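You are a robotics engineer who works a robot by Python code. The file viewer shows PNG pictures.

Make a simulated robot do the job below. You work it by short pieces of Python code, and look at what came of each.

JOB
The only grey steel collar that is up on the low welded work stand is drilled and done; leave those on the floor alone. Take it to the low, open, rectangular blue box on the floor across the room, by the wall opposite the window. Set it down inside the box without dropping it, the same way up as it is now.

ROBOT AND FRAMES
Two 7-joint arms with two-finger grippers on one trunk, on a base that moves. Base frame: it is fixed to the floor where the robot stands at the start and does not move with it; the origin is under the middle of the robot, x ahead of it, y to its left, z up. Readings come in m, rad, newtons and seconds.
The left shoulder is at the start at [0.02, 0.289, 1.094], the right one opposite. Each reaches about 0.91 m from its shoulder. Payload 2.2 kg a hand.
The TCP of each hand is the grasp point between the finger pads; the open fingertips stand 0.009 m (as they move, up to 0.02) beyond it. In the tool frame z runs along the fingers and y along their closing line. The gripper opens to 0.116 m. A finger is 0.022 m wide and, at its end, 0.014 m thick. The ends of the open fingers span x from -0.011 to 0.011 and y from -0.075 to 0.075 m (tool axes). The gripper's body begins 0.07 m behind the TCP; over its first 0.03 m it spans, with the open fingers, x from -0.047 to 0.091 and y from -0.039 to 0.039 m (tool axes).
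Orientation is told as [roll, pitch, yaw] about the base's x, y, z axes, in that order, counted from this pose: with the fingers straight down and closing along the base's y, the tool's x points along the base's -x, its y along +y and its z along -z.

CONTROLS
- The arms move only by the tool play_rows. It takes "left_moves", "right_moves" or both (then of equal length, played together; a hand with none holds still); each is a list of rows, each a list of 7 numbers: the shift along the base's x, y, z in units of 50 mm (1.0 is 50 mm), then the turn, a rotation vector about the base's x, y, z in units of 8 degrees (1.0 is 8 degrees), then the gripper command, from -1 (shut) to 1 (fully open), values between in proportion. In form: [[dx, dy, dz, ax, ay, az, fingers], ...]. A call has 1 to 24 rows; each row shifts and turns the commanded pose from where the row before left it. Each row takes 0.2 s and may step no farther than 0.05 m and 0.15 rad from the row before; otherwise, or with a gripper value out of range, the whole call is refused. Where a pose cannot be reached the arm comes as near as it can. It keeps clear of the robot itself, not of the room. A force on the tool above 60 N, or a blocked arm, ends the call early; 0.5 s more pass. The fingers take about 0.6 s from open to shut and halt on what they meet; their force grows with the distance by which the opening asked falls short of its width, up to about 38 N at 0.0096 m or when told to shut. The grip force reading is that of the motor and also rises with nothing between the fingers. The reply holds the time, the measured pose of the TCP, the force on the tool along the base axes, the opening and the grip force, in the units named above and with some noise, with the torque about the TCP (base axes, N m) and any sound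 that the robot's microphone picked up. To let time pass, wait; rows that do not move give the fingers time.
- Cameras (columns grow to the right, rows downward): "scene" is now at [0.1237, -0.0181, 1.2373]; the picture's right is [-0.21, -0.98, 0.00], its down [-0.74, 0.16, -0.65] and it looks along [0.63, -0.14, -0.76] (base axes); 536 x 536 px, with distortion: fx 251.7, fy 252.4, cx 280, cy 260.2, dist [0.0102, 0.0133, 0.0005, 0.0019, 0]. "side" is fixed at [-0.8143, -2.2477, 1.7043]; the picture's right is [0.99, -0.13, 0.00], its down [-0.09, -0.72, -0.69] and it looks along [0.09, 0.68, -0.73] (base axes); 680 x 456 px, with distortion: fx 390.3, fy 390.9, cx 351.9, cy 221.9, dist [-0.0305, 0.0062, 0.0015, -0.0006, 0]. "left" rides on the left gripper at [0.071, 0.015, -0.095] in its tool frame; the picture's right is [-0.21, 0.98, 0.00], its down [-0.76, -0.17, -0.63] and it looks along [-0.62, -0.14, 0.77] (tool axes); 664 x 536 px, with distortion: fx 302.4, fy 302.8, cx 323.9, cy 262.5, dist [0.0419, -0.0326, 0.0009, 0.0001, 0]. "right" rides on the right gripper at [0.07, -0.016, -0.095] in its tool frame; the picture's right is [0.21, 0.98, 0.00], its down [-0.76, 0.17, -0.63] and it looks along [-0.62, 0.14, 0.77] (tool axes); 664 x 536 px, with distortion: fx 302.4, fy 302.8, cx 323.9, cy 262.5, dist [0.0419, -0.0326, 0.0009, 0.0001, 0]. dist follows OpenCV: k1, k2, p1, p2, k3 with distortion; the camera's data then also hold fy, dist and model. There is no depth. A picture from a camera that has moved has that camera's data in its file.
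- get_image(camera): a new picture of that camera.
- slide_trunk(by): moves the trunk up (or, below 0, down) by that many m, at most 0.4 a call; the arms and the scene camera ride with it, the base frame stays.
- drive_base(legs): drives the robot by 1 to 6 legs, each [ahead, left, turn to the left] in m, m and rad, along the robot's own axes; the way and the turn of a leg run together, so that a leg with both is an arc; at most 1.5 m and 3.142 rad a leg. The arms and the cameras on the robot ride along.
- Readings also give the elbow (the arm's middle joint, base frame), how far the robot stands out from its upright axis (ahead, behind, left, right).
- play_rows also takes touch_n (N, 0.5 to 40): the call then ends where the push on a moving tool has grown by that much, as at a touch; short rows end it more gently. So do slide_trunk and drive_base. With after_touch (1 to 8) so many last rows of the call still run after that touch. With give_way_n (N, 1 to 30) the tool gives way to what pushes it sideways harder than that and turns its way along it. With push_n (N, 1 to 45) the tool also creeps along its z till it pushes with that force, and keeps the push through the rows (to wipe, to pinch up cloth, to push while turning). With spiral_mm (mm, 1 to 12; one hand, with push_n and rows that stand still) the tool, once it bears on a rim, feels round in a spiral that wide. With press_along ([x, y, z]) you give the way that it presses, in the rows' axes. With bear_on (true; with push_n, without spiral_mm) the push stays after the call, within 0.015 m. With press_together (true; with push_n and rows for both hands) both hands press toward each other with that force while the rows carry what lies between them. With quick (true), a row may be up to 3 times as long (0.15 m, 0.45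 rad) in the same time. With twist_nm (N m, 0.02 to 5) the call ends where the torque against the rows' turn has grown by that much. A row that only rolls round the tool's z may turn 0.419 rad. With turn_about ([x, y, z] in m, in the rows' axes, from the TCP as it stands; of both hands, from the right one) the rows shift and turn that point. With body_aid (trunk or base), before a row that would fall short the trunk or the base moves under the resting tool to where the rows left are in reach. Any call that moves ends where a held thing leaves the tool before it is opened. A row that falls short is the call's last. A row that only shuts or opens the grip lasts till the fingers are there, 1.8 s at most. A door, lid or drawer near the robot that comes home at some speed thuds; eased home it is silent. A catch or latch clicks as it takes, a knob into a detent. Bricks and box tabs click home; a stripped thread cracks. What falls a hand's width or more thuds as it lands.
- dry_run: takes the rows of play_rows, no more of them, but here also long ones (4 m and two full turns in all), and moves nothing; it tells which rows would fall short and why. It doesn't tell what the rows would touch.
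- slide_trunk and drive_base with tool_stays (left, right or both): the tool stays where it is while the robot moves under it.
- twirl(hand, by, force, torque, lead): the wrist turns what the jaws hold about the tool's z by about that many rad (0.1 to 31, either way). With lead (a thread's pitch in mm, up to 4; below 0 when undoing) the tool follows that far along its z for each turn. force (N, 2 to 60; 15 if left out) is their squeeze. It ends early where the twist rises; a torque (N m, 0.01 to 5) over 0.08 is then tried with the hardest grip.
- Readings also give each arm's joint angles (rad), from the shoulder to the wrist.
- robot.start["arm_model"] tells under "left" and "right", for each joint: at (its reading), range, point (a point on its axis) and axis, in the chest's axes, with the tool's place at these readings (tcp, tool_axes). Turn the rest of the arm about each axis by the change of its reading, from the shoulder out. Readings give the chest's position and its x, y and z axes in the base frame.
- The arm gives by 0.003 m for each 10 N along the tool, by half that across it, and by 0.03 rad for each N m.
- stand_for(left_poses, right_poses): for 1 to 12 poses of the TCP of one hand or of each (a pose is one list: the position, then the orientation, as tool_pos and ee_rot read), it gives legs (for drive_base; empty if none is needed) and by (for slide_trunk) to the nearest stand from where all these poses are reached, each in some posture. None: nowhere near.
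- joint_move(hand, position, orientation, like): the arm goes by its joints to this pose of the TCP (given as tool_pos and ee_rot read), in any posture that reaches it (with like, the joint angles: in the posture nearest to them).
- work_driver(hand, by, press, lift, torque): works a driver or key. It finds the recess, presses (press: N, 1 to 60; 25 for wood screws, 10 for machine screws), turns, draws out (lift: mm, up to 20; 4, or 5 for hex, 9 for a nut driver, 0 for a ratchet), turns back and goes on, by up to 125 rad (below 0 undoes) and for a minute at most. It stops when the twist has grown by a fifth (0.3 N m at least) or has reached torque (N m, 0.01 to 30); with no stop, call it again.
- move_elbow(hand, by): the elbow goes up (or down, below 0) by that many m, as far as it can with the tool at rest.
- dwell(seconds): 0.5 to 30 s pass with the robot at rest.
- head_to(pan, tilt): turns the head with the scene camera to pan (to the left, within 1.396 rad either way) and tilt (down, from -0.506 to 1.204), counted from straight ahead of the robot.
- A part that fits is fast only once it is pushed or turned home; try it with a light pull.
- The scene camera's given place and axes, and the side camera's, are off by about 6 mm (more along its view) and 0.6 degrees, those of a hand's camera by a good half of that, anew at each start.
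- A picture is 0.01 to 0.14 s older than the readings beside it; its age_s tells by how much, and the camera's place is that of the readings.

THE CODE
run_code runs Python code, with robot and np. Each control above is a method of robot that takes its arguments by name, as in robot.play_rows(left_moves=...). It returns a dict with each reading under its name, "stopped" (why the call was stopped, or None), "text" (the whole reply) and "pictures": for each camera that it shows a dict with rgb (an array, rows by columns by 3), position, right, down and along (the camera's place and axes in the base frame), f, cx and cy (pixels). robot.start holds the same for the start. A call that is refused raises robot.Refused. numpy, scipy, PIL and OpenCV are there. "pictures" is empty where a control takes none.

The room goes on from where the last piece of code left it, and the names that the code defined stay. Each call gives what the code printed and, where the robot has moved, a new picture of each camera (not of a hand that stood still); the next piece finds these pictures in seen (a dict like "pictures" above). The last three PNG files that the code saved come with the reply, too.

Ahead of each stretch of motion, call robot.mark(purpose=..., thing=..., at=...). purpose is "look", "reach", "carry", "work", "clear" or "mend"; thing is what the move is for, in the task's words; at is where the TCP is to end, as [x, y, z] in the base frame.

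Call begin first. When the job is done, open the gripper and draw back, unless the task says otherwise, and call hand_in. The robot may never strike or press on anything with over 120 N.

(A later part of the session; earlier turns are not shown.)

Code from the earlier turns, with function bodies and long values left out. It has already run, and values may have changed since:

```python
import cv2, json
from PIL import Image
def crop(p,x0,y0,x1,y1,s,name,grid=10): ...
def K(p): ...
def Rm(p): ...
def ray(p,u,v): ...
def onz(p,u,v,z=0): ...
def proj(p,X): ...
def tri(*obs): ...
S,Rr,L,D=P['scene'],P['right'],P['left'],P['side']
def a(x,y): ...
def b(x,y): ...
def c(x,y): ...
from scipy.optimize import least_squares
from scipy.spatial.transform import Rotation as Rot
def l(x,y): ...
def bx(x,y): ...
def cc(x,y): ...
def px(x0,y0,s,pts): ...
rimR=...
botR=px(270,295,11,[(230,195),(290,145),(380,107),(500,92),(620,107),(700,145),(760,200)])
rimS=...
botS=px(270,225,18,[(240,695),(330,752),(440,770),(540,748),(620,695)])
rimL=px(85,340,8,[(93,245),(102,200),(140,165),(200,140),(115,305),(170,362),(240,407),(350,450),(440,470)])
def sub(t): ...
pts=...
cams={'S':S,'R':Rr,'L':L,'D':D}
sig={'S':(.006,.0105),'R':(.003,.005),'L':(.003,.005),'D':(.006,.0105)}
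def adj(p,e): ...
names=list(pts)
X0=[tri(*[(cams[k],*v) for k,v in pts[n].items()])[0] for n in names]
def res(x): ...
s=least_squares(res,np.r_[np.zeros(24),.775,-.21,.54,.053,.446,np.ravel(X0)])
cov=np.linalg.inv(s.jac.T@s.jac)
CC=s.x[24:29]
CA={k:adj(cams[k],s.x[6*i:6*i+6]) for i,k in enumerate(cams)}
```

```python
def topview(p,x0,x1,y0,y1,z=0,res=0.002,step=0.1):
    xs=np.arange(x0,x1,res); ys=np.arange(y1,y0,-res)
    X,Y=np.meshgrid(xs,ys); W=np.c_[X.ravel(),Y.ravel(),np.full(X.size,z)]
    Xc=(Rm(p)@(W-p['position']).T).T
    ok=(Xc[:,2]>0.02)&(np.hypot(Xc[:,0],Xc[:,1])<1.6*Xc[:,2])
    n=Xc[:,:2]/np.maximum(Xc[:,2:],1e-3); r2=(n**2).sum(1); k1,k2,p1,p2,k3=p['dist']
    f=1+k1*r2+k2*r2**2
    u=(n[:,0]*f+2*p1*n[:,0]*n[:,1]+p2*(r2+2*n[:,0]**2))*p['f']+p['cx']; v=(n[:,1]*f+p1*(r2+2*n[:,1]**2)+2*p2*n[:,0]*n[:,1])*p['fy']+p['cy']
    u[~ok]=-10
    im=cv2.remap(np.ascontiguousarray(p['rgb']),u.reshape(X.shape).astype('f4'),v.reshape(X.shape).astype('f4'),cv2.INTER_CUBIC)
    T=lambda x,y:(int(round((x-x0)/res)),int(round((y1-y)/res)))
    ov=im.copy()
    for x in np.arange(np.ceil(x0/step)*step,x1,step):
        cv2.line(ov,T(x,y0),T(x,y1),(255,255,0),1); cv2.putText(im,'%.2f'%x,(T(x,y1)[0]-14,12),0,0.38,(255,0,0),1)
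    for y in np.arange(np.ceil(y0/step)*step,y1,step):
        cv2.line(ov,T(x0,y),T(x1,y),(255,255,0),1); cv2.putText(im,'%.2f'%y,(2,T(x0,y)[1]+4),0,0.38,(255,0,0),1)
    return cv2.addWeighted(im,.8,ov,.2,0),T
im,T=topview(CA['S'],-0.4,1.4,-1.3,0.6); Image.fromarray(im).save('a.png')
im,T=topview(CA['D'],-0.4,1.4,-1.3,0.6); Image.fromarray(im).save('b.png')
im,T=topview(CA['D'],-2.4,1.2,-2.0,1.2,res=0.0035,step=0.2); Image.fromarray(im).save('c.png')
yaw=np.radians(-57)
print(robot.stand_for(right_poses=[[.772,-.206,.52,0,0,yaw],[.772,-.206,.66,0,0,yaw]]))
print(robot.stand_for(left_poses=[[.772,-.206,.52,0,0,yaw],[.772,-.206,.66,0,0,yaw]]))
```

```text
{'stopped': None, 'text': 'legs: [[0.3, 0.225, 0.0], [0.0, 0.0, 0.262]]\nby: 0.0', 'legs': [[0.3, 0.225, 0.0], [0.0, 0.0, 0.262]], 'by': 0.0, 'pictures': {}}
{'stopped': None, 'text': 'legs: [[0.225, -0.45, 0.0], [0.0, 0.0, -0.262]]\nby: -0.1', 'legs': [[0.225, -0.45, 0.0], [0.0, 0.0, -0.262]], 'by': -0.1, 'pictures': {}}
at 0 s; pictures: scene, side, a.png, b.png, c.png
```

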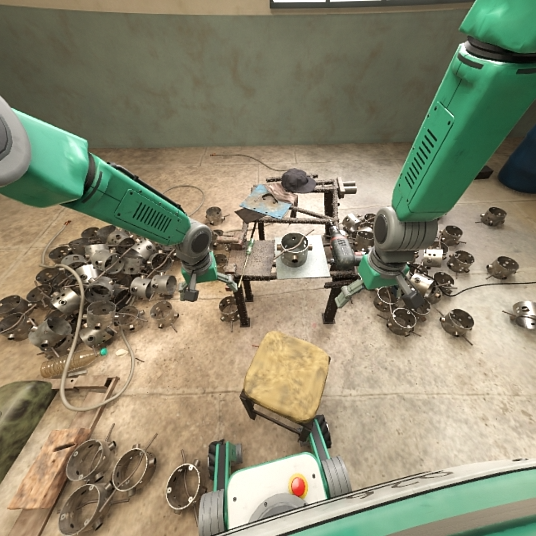

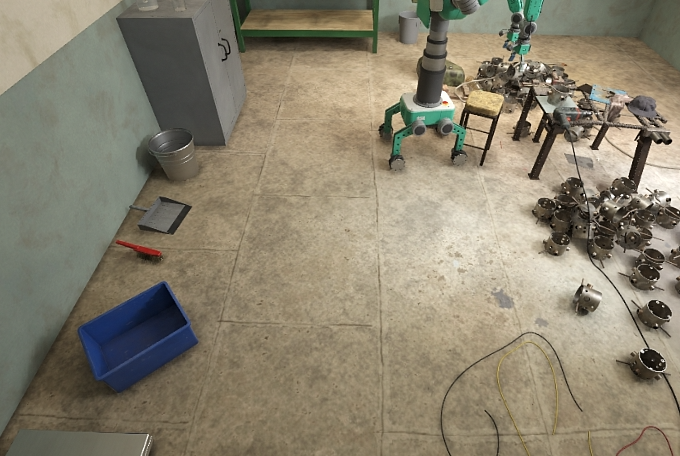

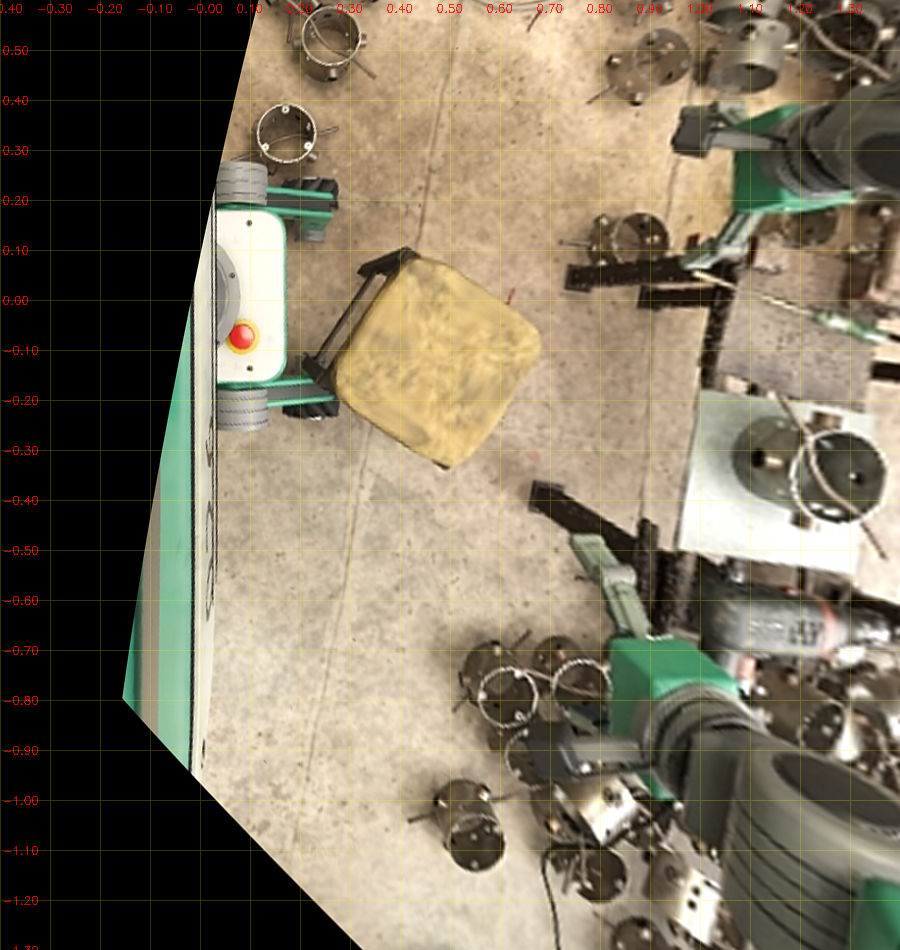

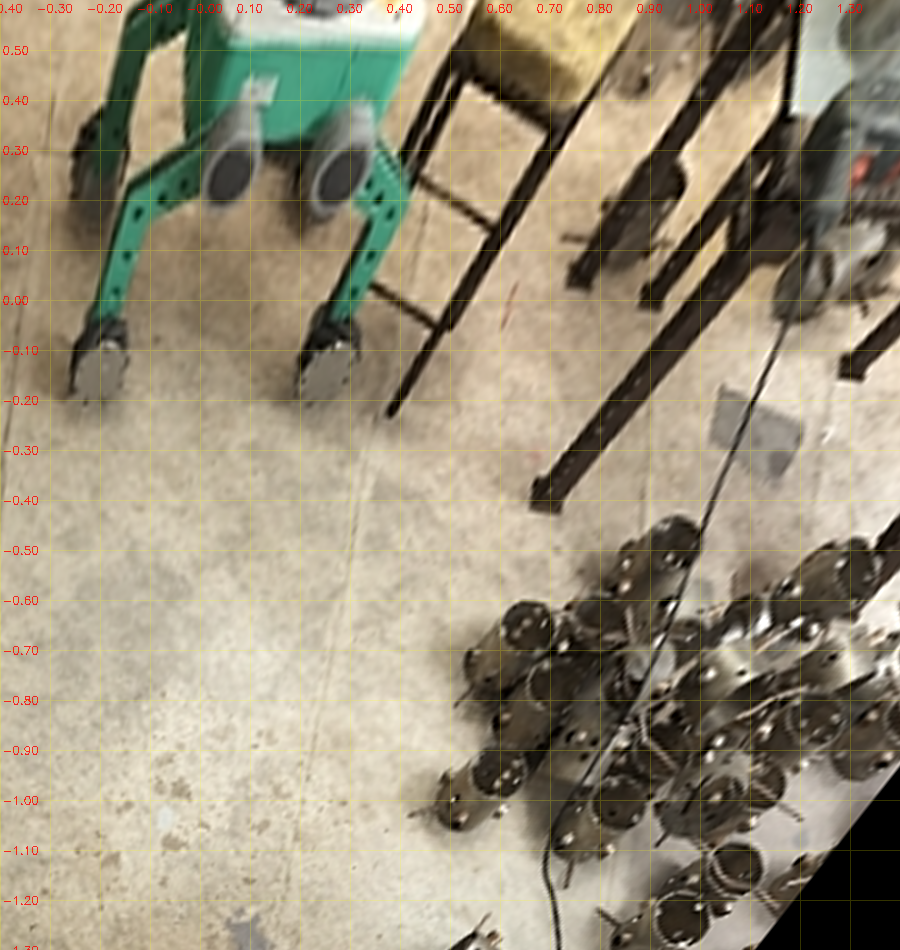

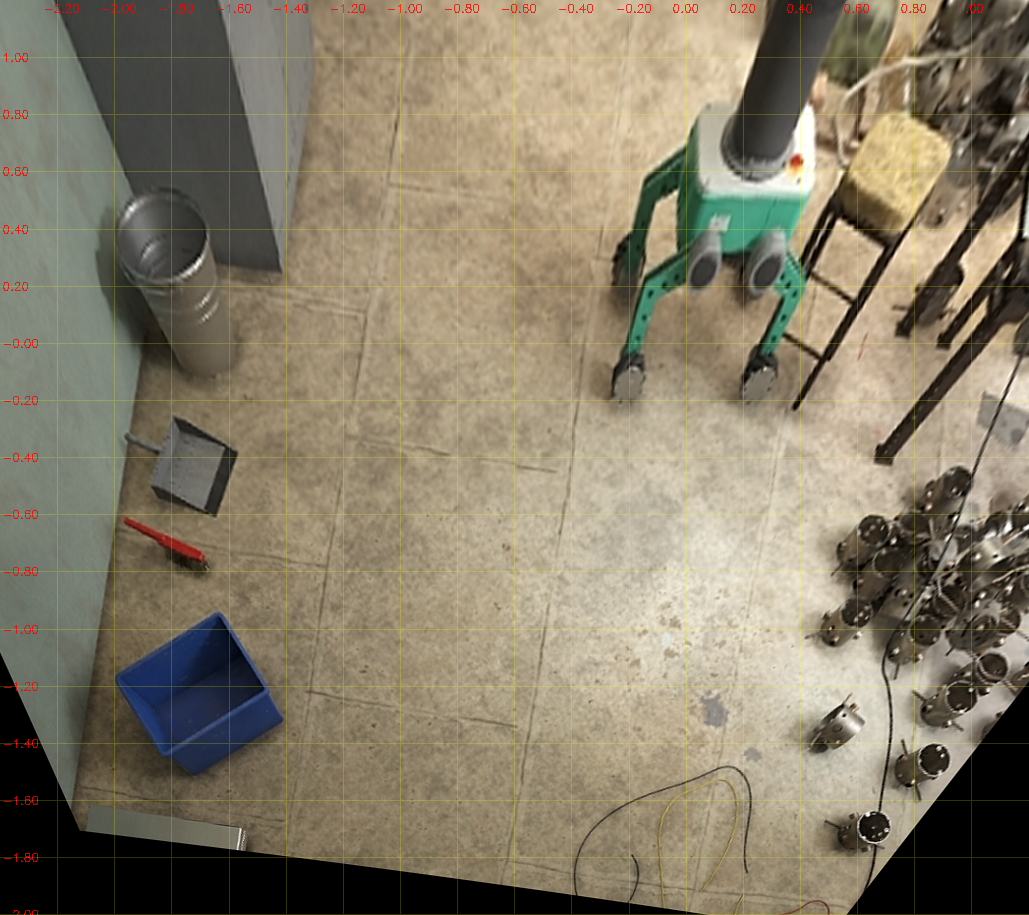

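```python
AM=robot.start['arm_model']
def fk(hand,q):
    m=AM[hand]; Tm=np.eye(4); ps=[]
    for i in range(7):
        pt=np.array(m['point'][i]); ps.append(Tm[:3,:3]@pt+Tm[:3,3])
        ax=np.array(m['axis'][i]); ax/=np.linalg.norm(ax)
        M=Rot.from_rotvec(ax*(q[i]-m['at'][i])).as_matrix(); A=np.eye(4);A[:3,:3]=M;A[:3,3]=pt-M@pt; Tm=Tm@A
    return Tm[:3,:3]@np.array(m['tcp'])+Tm[:3,3],Tm[:3,:3]@np.array(m['tool_axes']).T,np.array(ps)
R0=np.diag([-1.,1,-1])
def toolR(rpy): return Rot.from_euler('xyz',rpy).as_matrix()@R0
def ik(hand,p,Rt,q0):
    rg=np.array(AM[hand]['range']); q0=np.array(q0)
    def f(q):
        t,M,_=fk(hand,q); return np.r_[(t-p)*10,Rot.from_matrix(M@Rt.T).as_rotvec(),0.01*(q-q0)]
    s=least_squares(f,q0,bounds=(rg[:,0],rg[:,1])); return s.x,np.linalg.norm(s.fun[:3])/10
def rot2(h): return np.array([[np.cos(h),-np.sin(h)],[np.sin(h),np.cos(h)]])
def rel(st,X,cz): return np.r_[rot2(st[2]).T@(np.array(X[:2])-st[:2])-[0.006,0],X[2]-cz]
def sim(st,legs,n=40):
    st=np.array(st,float); out=[st.copy()]
    for g in legs:
        for i in range(n):
            st[:2]+=rot2(st[2]+g[2]/n/2)@np.array(g[:2])/n; st[2]+=g[2]/n; out.append(st.copy())
    return np.array(out)
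def clear(path,obs):
    o={}
    for k,X in obs.items():
        ds=[]
        for st in path:
            d=np.abs(rot2(st[2]).T@(np.array(X)-st[:2]))-[.275,.225]; ds.append(np.linalg.norm(np.maximum(d,0)))
        o[k]=round(float(min(ds)),3)
    return o
obs={'stoolN':(.2,-.115),'stoolR':(.375,-.24),'stoolL':(.315,.06),'col1':(.52,-.73),'rod1':(.48,-.79),'rod2':(.41,-1.02),'foot':(.66,-.41)}
legs=[[-0.19,0,0],[0.05,-0.5,-0.17],[0.35,0,0]]
pa=sim([0,0,0],legs); print(pa[-1],clear(pa[40:],obs))
for cz in (1.094,1.03):
  for z in (.62,.515):
    print(cz,z,ik('left',rel(pa[-1],[.772,-.206,z],cz),toolR([0,0,yaw-pa[-1][2]]),robot.start['left_joint angles']))
# pad extent from hand camera
tcp=np.array(robot.start['right_tool_pos'])
def ony(p,u,v,y):
    o,d=ray(p,u,v); return o+d*(y-o[1])/d[1]
for q in [(489,249),(461,285),(466,355),(506,316)]:
    print(q,ony(Rr,*q,tcp[1]+.057)-tcp)
crop(Rr,420,230,580,460,4,'a.png')
```

```text
[ 0.1623 -0.561  -0.17  ] {'stoolN': 0.078, 'stoolR': 0.127, 'stoolL': 0.207, 'col1': 0.106, 'rod1': 0.077, 'rod2': 0.191, 'foot': 0.19}
1.094 0.62 (array([ 1.6525,  0.5781,  0.4051,  1.2359, -0.8785, -0.6035, -0.588 ]), np.float64(6.309696373459696e-06))
1.094 0.515 (array([ 1.3168,  0.4947,  0.5381,  0.8809, -0.7822, -0.5981, -0.7417]), np.float64(1.2829573877932077e-05))
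1.03 0.62 (array([ 1.8334,  0.6065,  0.3478,  1.3713, -0.8903, -0.6513, -0.5534]), np.float64(5.002271310503989e-06))
1.03 0.515 (array([ 1.5286,  0.5533,  0.4514,  1.1222, -0.8554, -0.5885, -0.6299]), np.float64(7.870472681408469e-06))
(489, 249) [-0.0182  0.057   0.0036]
(461, 285) [0.0016 0.057  0.0024]
(466, 355) [0.0152 0.057  0.0264]
(506, 316) [-0.0093  0.057   0.0279]
at 0 s; pictures: a.png
```

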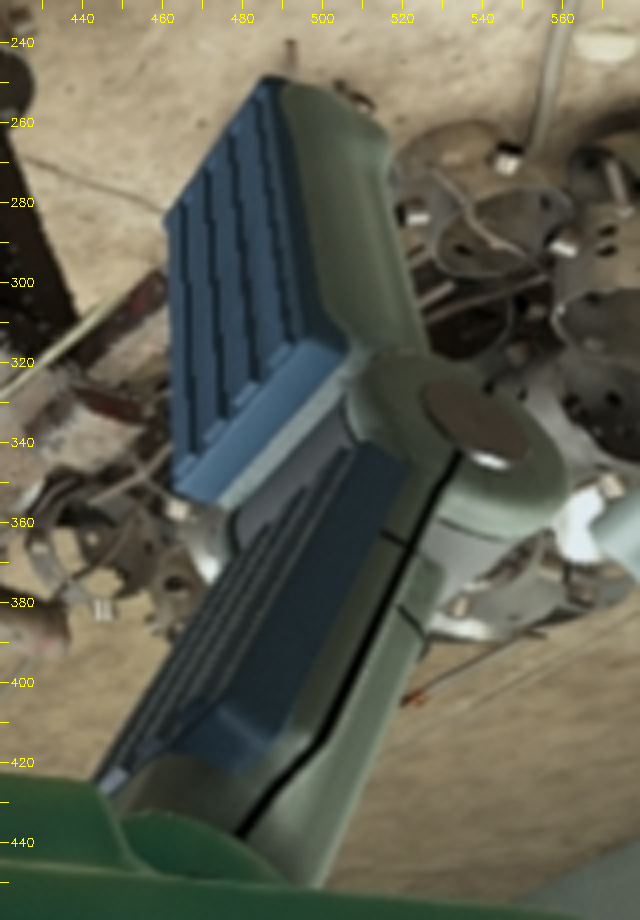

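```python
crop(Rr,60,170,230,440,4,'a.png')
crop(L,450,160,620,410,4,'b.png')
crop(S,325,240,445,320,8,'c.png')
def onx(p,u,v,x):
    o,d=ray(p,u,v); return o+d*(x-o[0])/d[0]
for n,q,x in [('tip near',(266,78),-.011),('tip far',(165,218),.011),('top near',(312,342),-.011),('top far',(173,487),.011),('topback near',(345,347),-.011),('topback far',(215,503),.011),('pin',(476,421),-.012)]:
    print(n,onx(Rr,*px(420,230,4,[q])[0],tcp[0]+x)-tcp)
```

```text
tip near [-0.011   0.0656 -0.0082]
tip far [ 0.011   0.0668 -0.0102]
top near [-0.011   0.052   0.0299]
top far [0.011  0.0527 0.0282]
topback near [-0.011   0.0548  0.0299]
topback far [0.011  0.0564 0.0293]
pin [-0.012   0.0614  0.0366]
at 0 s; pictures: a.png, b.png, c.png
```

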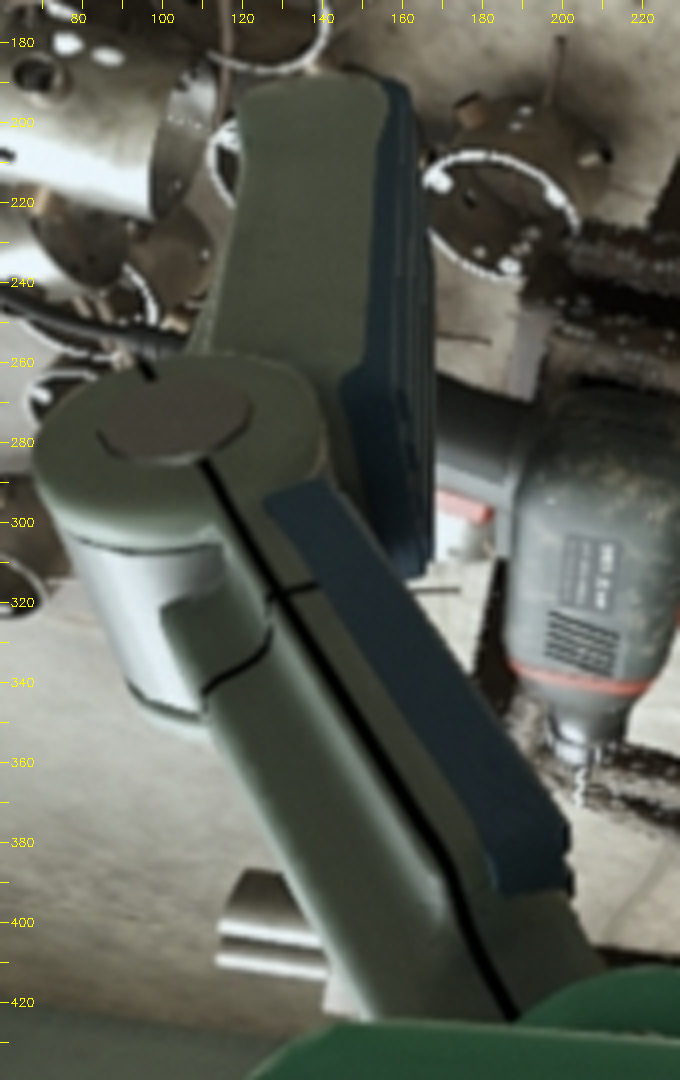

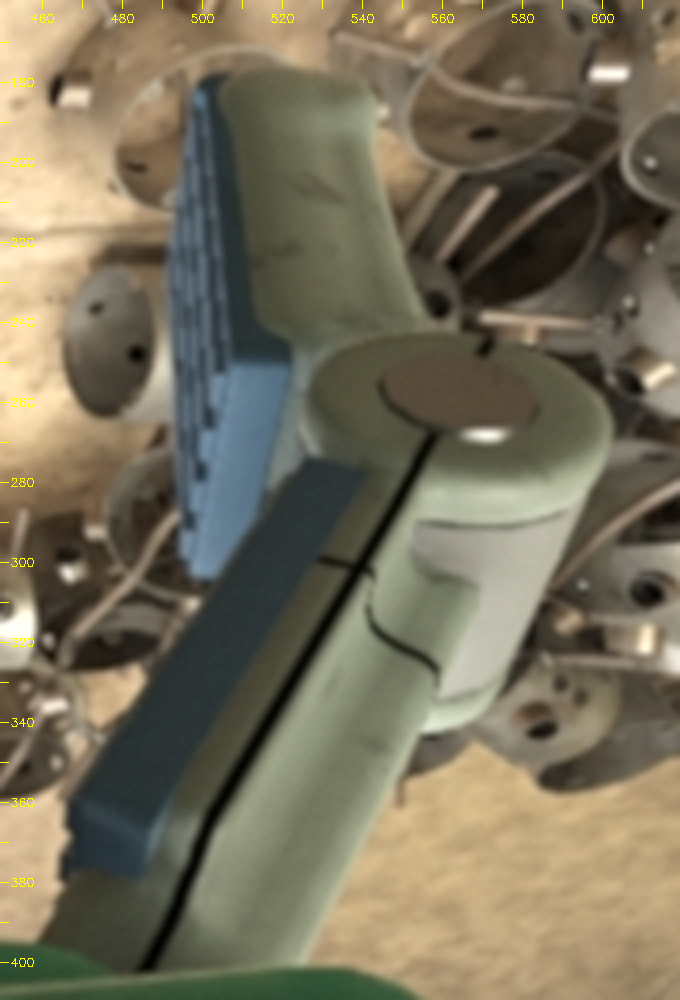

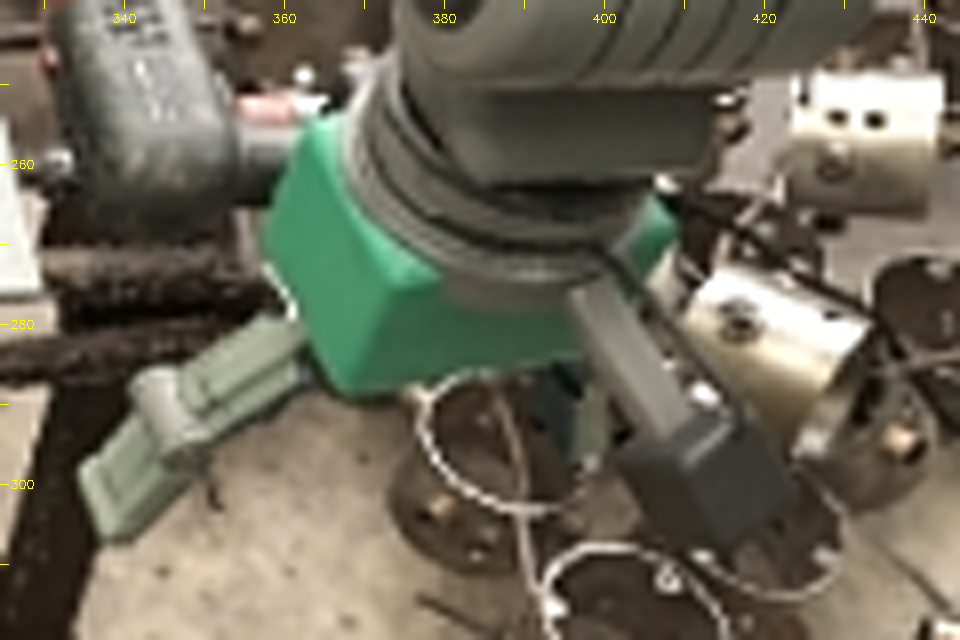

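```python
robot.mark(purpose="reach",thing="grey steel collar on the work stand",at=[0.772,-0.206,0.60])
r=robot.drive_base(legs=[[-0.19,0,0],[0.05,-0.5,-0.17],[0.34,0,0]])
print(r['text'])
```

```text
clock: 4.7
left_tool_pos: [0.4964, 0.0958, 0.6598]
left_ee_rot: [0.001, 0.002, -0.002]
left_wrist_force: [-0.3, -0.6, -0.3]
left_wrist_torque: [-0.02, -0.01, -0.01]
left_width: 0.1143
left_grasp_force: 0.0
left_joint angles: [1.796, -0.169, 0.335, 1.337, -0.588, -0.541, 0.759]
left_elbow: [0.3386, 0.2198, 1.1434]
right_tool_pos: [0.3507, -0.2729, 0.7443]
right_ee_rot: [0.003, 0.0, -0.001]
right_wrist_force: [0.3, 0.0, 0.6]
right_wrist_torque: [-0.01, -0.06, 0.01]
right_width: 0.1143
right_grasp_force: 0.0
right_joint angles: [2.211, -0.044, 0.019, 2.15, 0.206, -0.059, -0.159]
right_elbow: [0.2959, -0.2742, 1.2899]
trunk travel left (down, up): [-0.237, 0.253]
robot x, y, heading: [-0.0357, 0.0001, -0.001]
stands out: [0.591, 0.295, 0.354, 0.349]
chest position: [-0.0304, -0.0015, 1.0933]
chest axes: [[1.0, -0.0001, -0.0037], [0.0001, 1.0, 0.0009], [0.0037, -0.0009, 1.0]]
head pan, tilt: [-0.209, 0.86]
stops so far: 1
stopped in leg 1: the robot was blocked (base on something outside, left, 0.04 m up); the commanded pose is now the measured one
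at 5 s; pictures: scene, right, left, side
```

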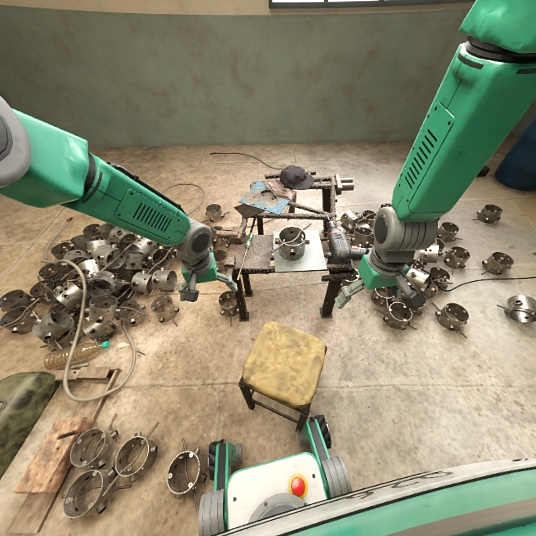

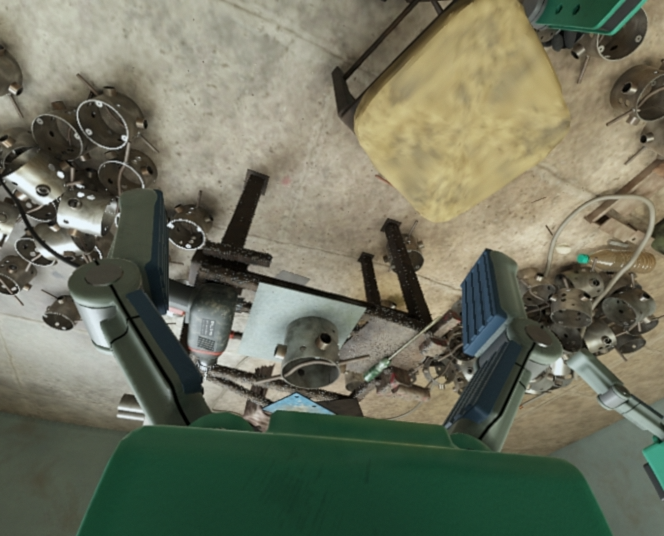

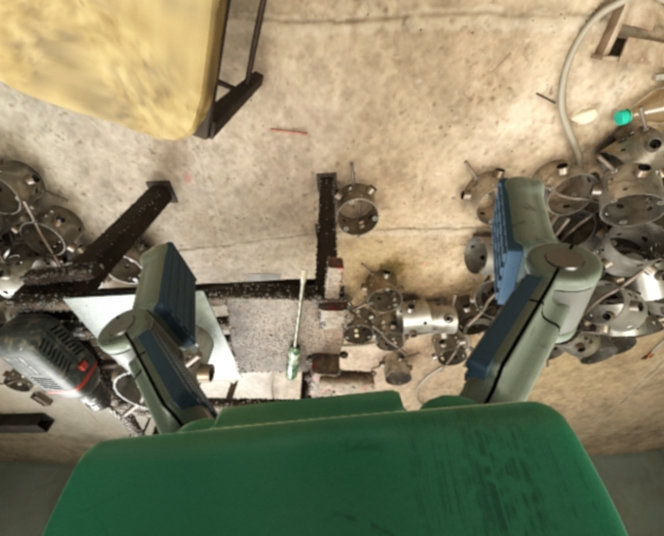

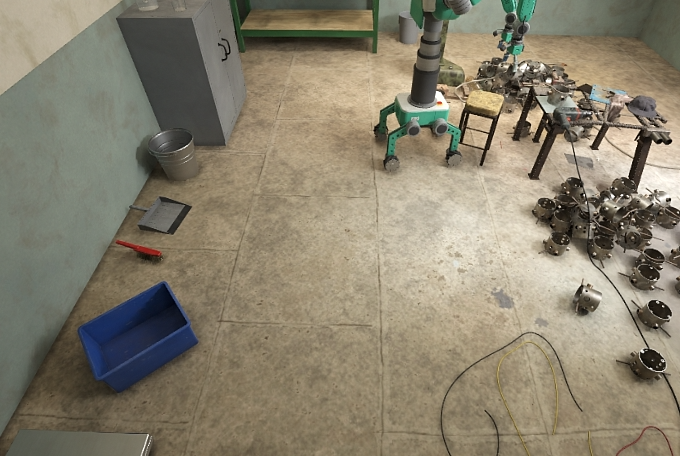

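```python
S1=seen['scene'];R1=seen['right'];D1=seen['side']
def two(p,q,box,s,name):
    crop(p,*box,s,'t1.jpg');crop(q,*box,s,'t2.jpg')
    Image.fromarray(np.hstack([np.array(Image.open('t1.jpg')),np.array(Image.open('t2.jpg'))])).save(name)
two(S,S1,(150,420,250,536),7,'a.png')
e=s.x[:6]
i1,T=topview(adj(S,e),-0.1,0.55,-0.35,0.5,res=0.001,step=0.05); i2,T=topview(adj(S1,e),-0.1,0.55,-0.35,0.5,res=0.001,step=0.05)
Image.fromarray(np.hstack([i1,i2])).save('b.png')
two(Rr,R1,(520,0,664,130),5,'c.png')
```

```text
at 5 s; pictures: a.png, b.png, c.png
```

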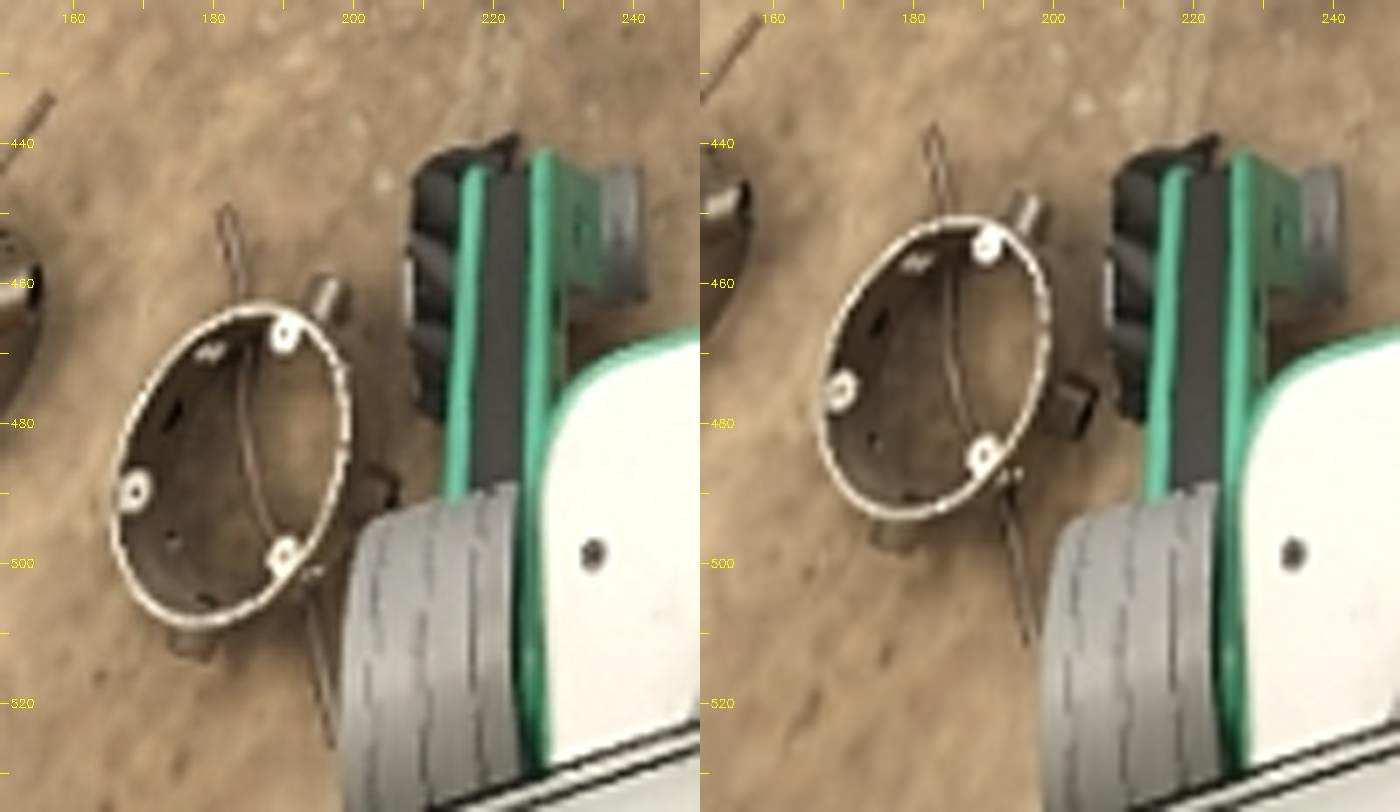

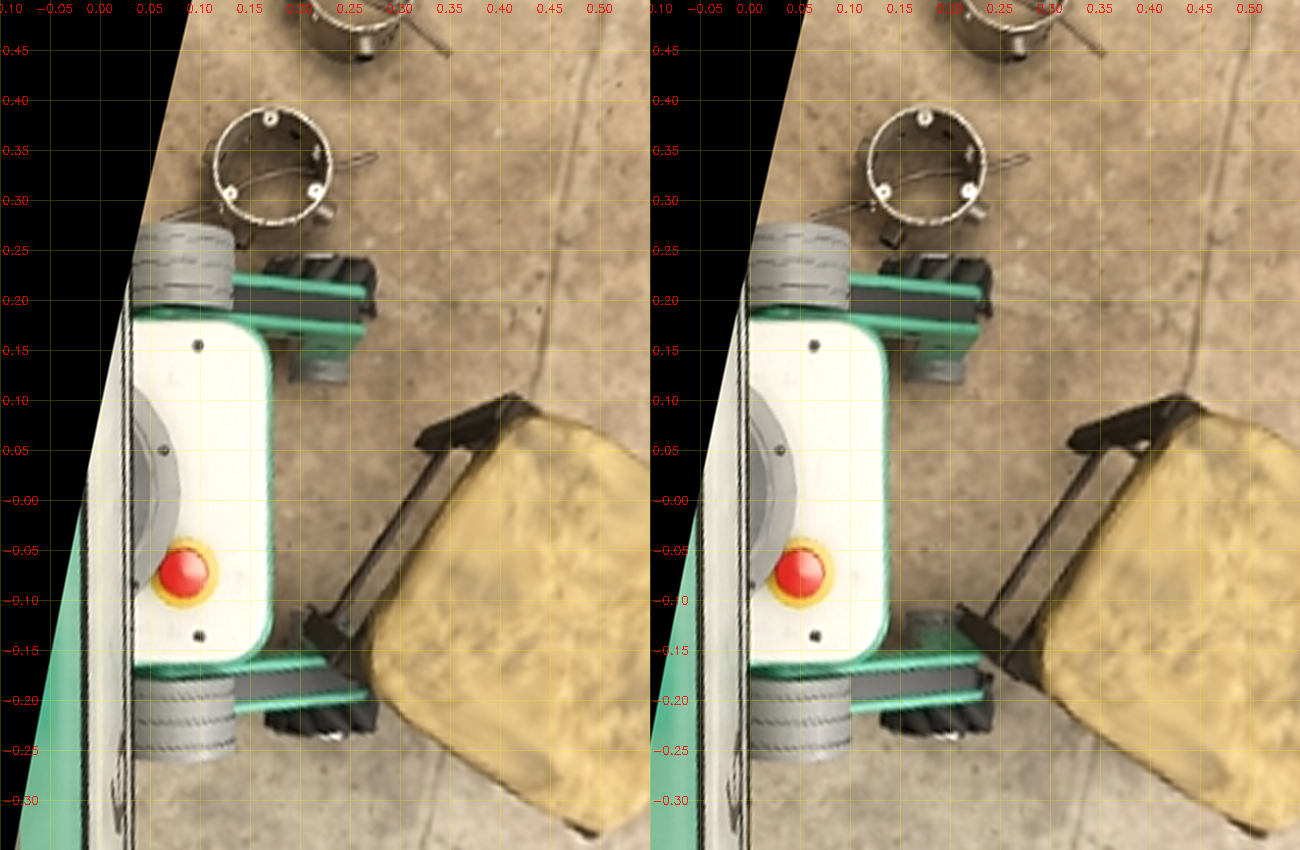

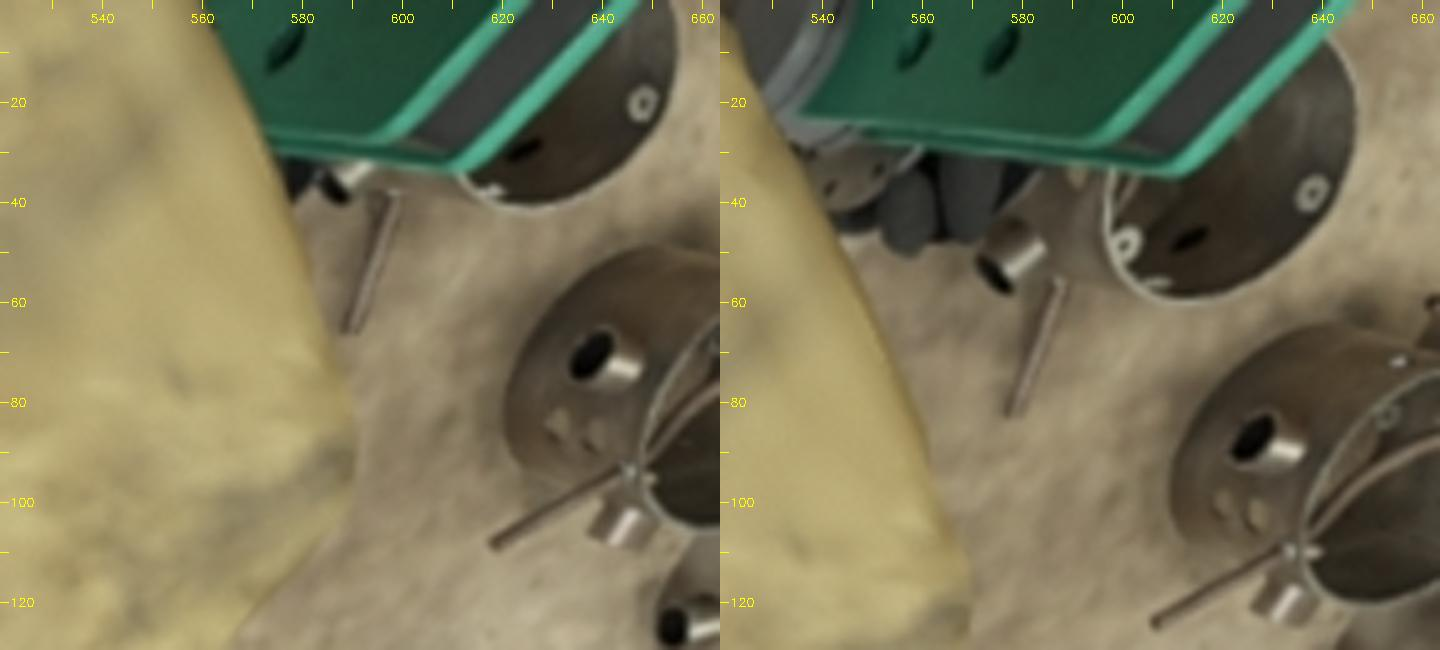

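```python
legs=[[-0.12,-0.22,0],[0.0,-0.28,-0.17],[0.335,0,0]]
pa=sim(r['robot x, y, heading'],legs); print(pa[-1],clear(pa[40:],obs))
assert min(clear(pa[40:],obs).values())>0.06
robot.mark(purpose="reach",thing="grey steel collar on the work stand",at=[0.772,-0.206,0.60])
r=robot.drive_base(legs=legs)
print(r['text'])
```

```text
[ 0.1502 -0.5554 -0.171 ] {'stoolN': 0.07, 'stoolR': 0.124, 'stoolL': 0.203, 'col1': 0.119, 'rod1': 0.09, 'rod2': 0.198, 'foot': 0.203}
clock: 10.2
left_tool_pos: [0.6969, -0.5482, 0.6582]
left_ee_rot: [0.002, 0.001, -0.166]
left_wrist_force: [0.3, -0.4, 0.1]
left_wrist_torque: [-0.01, 0.02, -0.02]
left_width: 0.1143
left_grasp_force: 0.1
left_joint angles: [1.796, -0.169, 0.335, 1.337, -0.588, -0.541, 0.759]
left_elbow: [0.5611, -0.4, 1.1425]
right_tool_pos: [0.4924, -0.8864, 0.7417]
right_ee_rot: [0.003, 0.002, -0.165]
right_wrist_force: [0.9, 0.2, -0.2]
right_wrist_torque: [-0.02, 0.0, -0.03]
right_width: 0.1143
right_grasp_force: 0.0
right_joint angles: [2.213, -0.044, 0.019, 2.15, 0.206, -0.059, -0.159]
right_elbow: [0.4391, -0.8721, 1.2815]
trunk travel left (down, up): [-0.237, 0.253]
robot x, y, heading: [0.1565, -0.5563, -0.169]
stands out: [0.593, 0.297, 0.354, 0.349]
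chest position: [0.1613, -0.5549, 1.0919]
chest axes: [[0.9864, -0.1646, -0.0051], [0.1646, 0.9864, 0.0008], [0.0049, -0.0017, 1.0]]
head pan, tilt: [-0.209, 0.86]
stops so far: 1
at 10 s; pictures: scene, right, left, side
```

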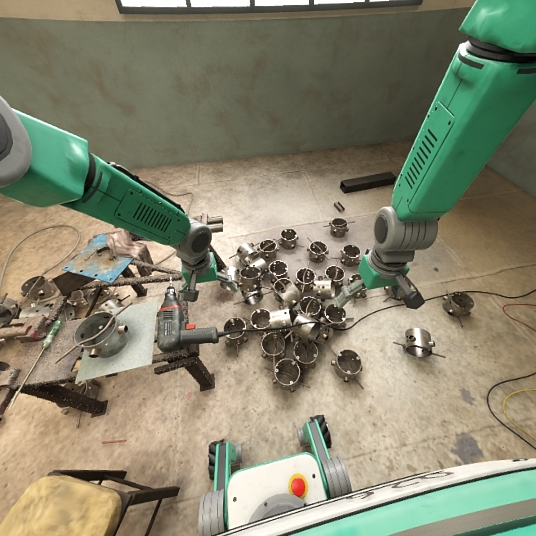

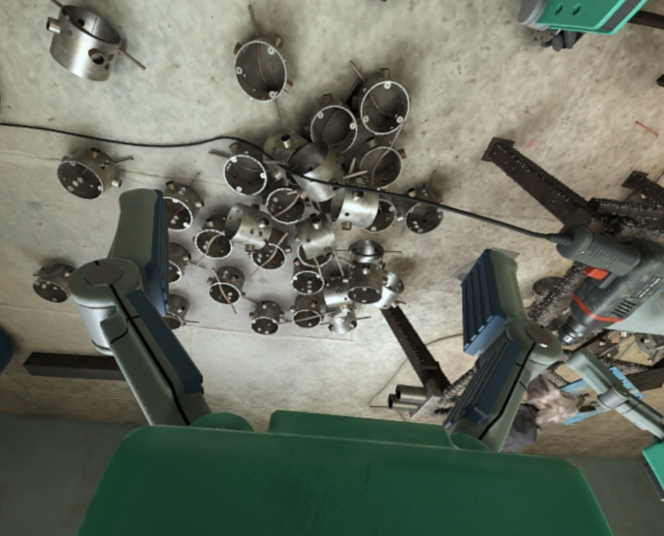

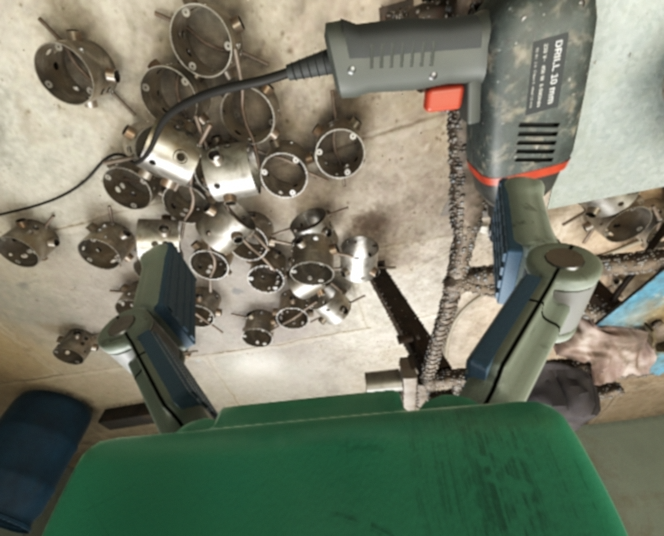

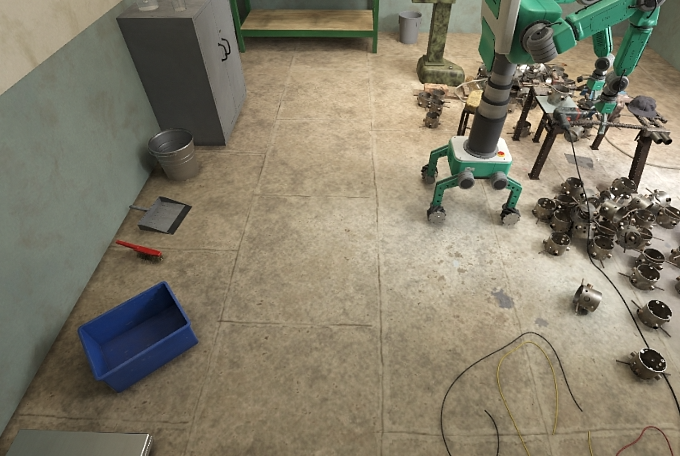

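```python
S2=seen['scene']
def mkrows(dp,dr,g0,g1,n):
    t=np.linspace(0,1,n+1); w=0.35*t+0.65*(3*t**2-2*t**3); dw=np.diff(w)
    return [list(np.array(dp)*d/0.05)+list(np.array(dr)*d/np.radians(8))+[float(g0+(g1-g0)*min(1,w[i+1]*1.3))] for i,d in enumerate(dw)]
def to(r,pos,rpy,hand='left'):
    dp=np.array(pos)-np.array(r[hand+'_tool_pos'])
    dr=(Rot.from_euler('xyz',rpy)*Rot.from_euler('xyz',r[hand+'_ee_rot']).inv()).as_rotvec(); return dp,dr
gc=lambda w:2*w/0.116-1
tgt=[0.7858,-0.1974,0.595]
rows=mkrows(*to(r,tgt,[0,0,np.radians(-56.5)]),1,gc(0.086),12)
d=robot.dry_run(left_moves=rows+[[0,0,-1.6,0,0,0,gc(.086)]]); print(d['text'])
```

```text
every row is in reach
at 10 s; pictures: scene, side
```

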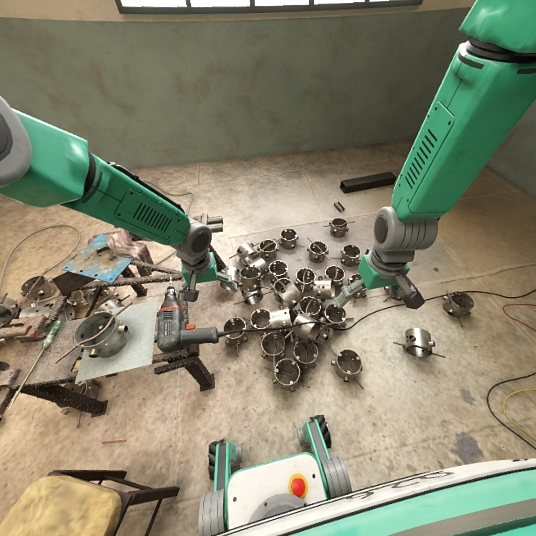

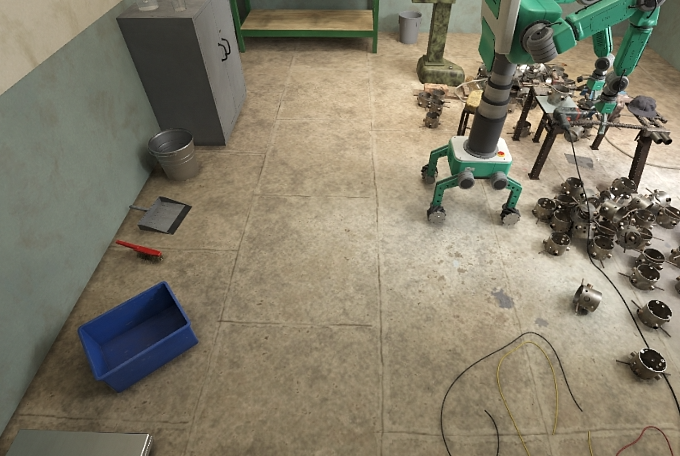

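```python
robot.mark(purpose="reach",thing="grey steel collar on the work stand",at=tgt)
r=robot.play_rows(left_moves=rows); print(r['text'])
```

```text
clock: 13.7
left_tool_pos: [0.7844, -0.1953, 0.5981]
left_ee_rot: [-0.003, 0.002, -0.986]
left_wrist_force: [-0.5, 0.0, -0.9]
left_wrist_torque: [-0.01, -0.01, 0.01]
left_width: 0.0831
left_grasp_force: 0.0
left_joint angles: [1.557, 0.571, 0.503, 1.094, -0.881, -0.663, -0.634]
left_elbow: [0.5647, -0.1434, 1.0619]
right_tool_pos: [0.4917, -0.885, 0.7425]
right_ee_rot: [0.002, 0.002, -0.165]
right_wrist_force: [0.5, -0.1, 0.3]
right_wrist_torque: [-0.03, -0.01, 0.01]
right_width: 0.1143
right_grasp_force: 0.2
right_joint angles: [2.215, -0.042, 0.019, 2.15, 0.206, -0.061, -0.161]
right_elbow: [0.4385, -0.8782, 1.2845]
left joints allow a turn about the tool's z of: [2.443, -4.538]
trunk travel left (down, up): [-0.237, 0.253]
robot x, y, heading: [0.1563, -0.5563, -0.169]
stands out: [0.614, 0.297, 0.554, 0.347]
chest position: [0.1614, -0.5518, 1.0935]
chest axes: [[0.9863, -0.1646, -0.0045], [0.1646, 0.9864, -0.0015], [0.0047, 0.0007, 1.0]]
head pan, tilt: [-0.209, 0.86]
stops so far: 1
at 14 s; pictures: scene, left, side
```

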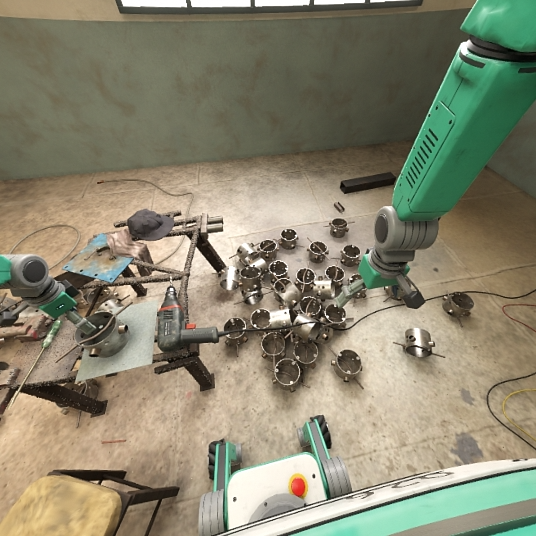

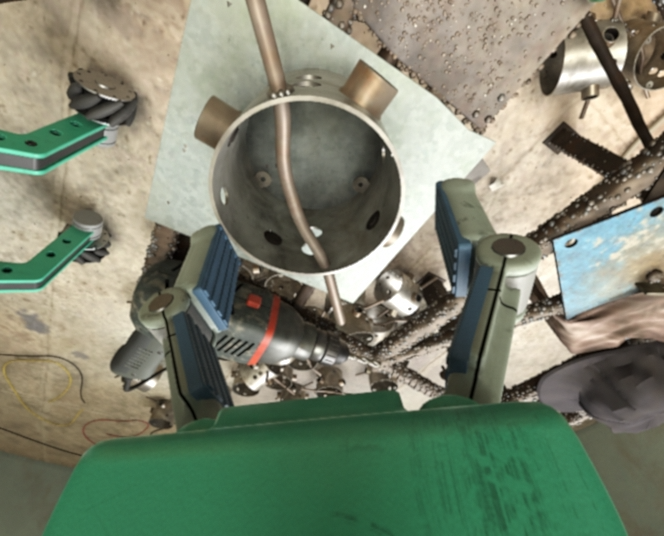

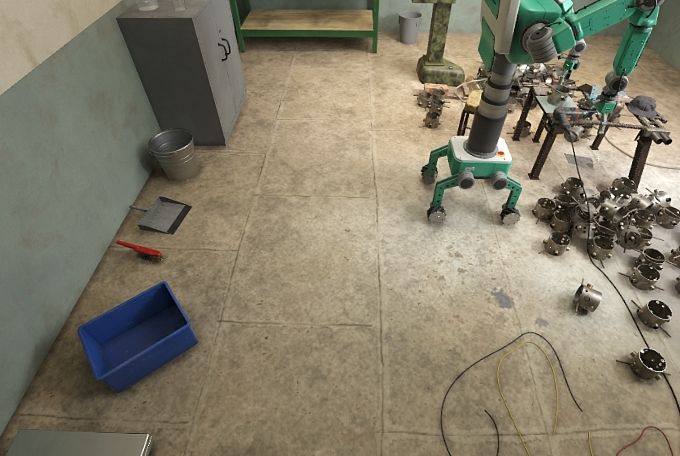

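```python
L3=seen['left']; r3=r
crop(L3,180,40,430,340,3.5,'a.png')
crop(L3,130,210,260,410,5,'b.png')
crop(L3,420,165,550,410,4,'c.png')
```

```text
at 14 s; pictures: a.png, b.png, c.png
```

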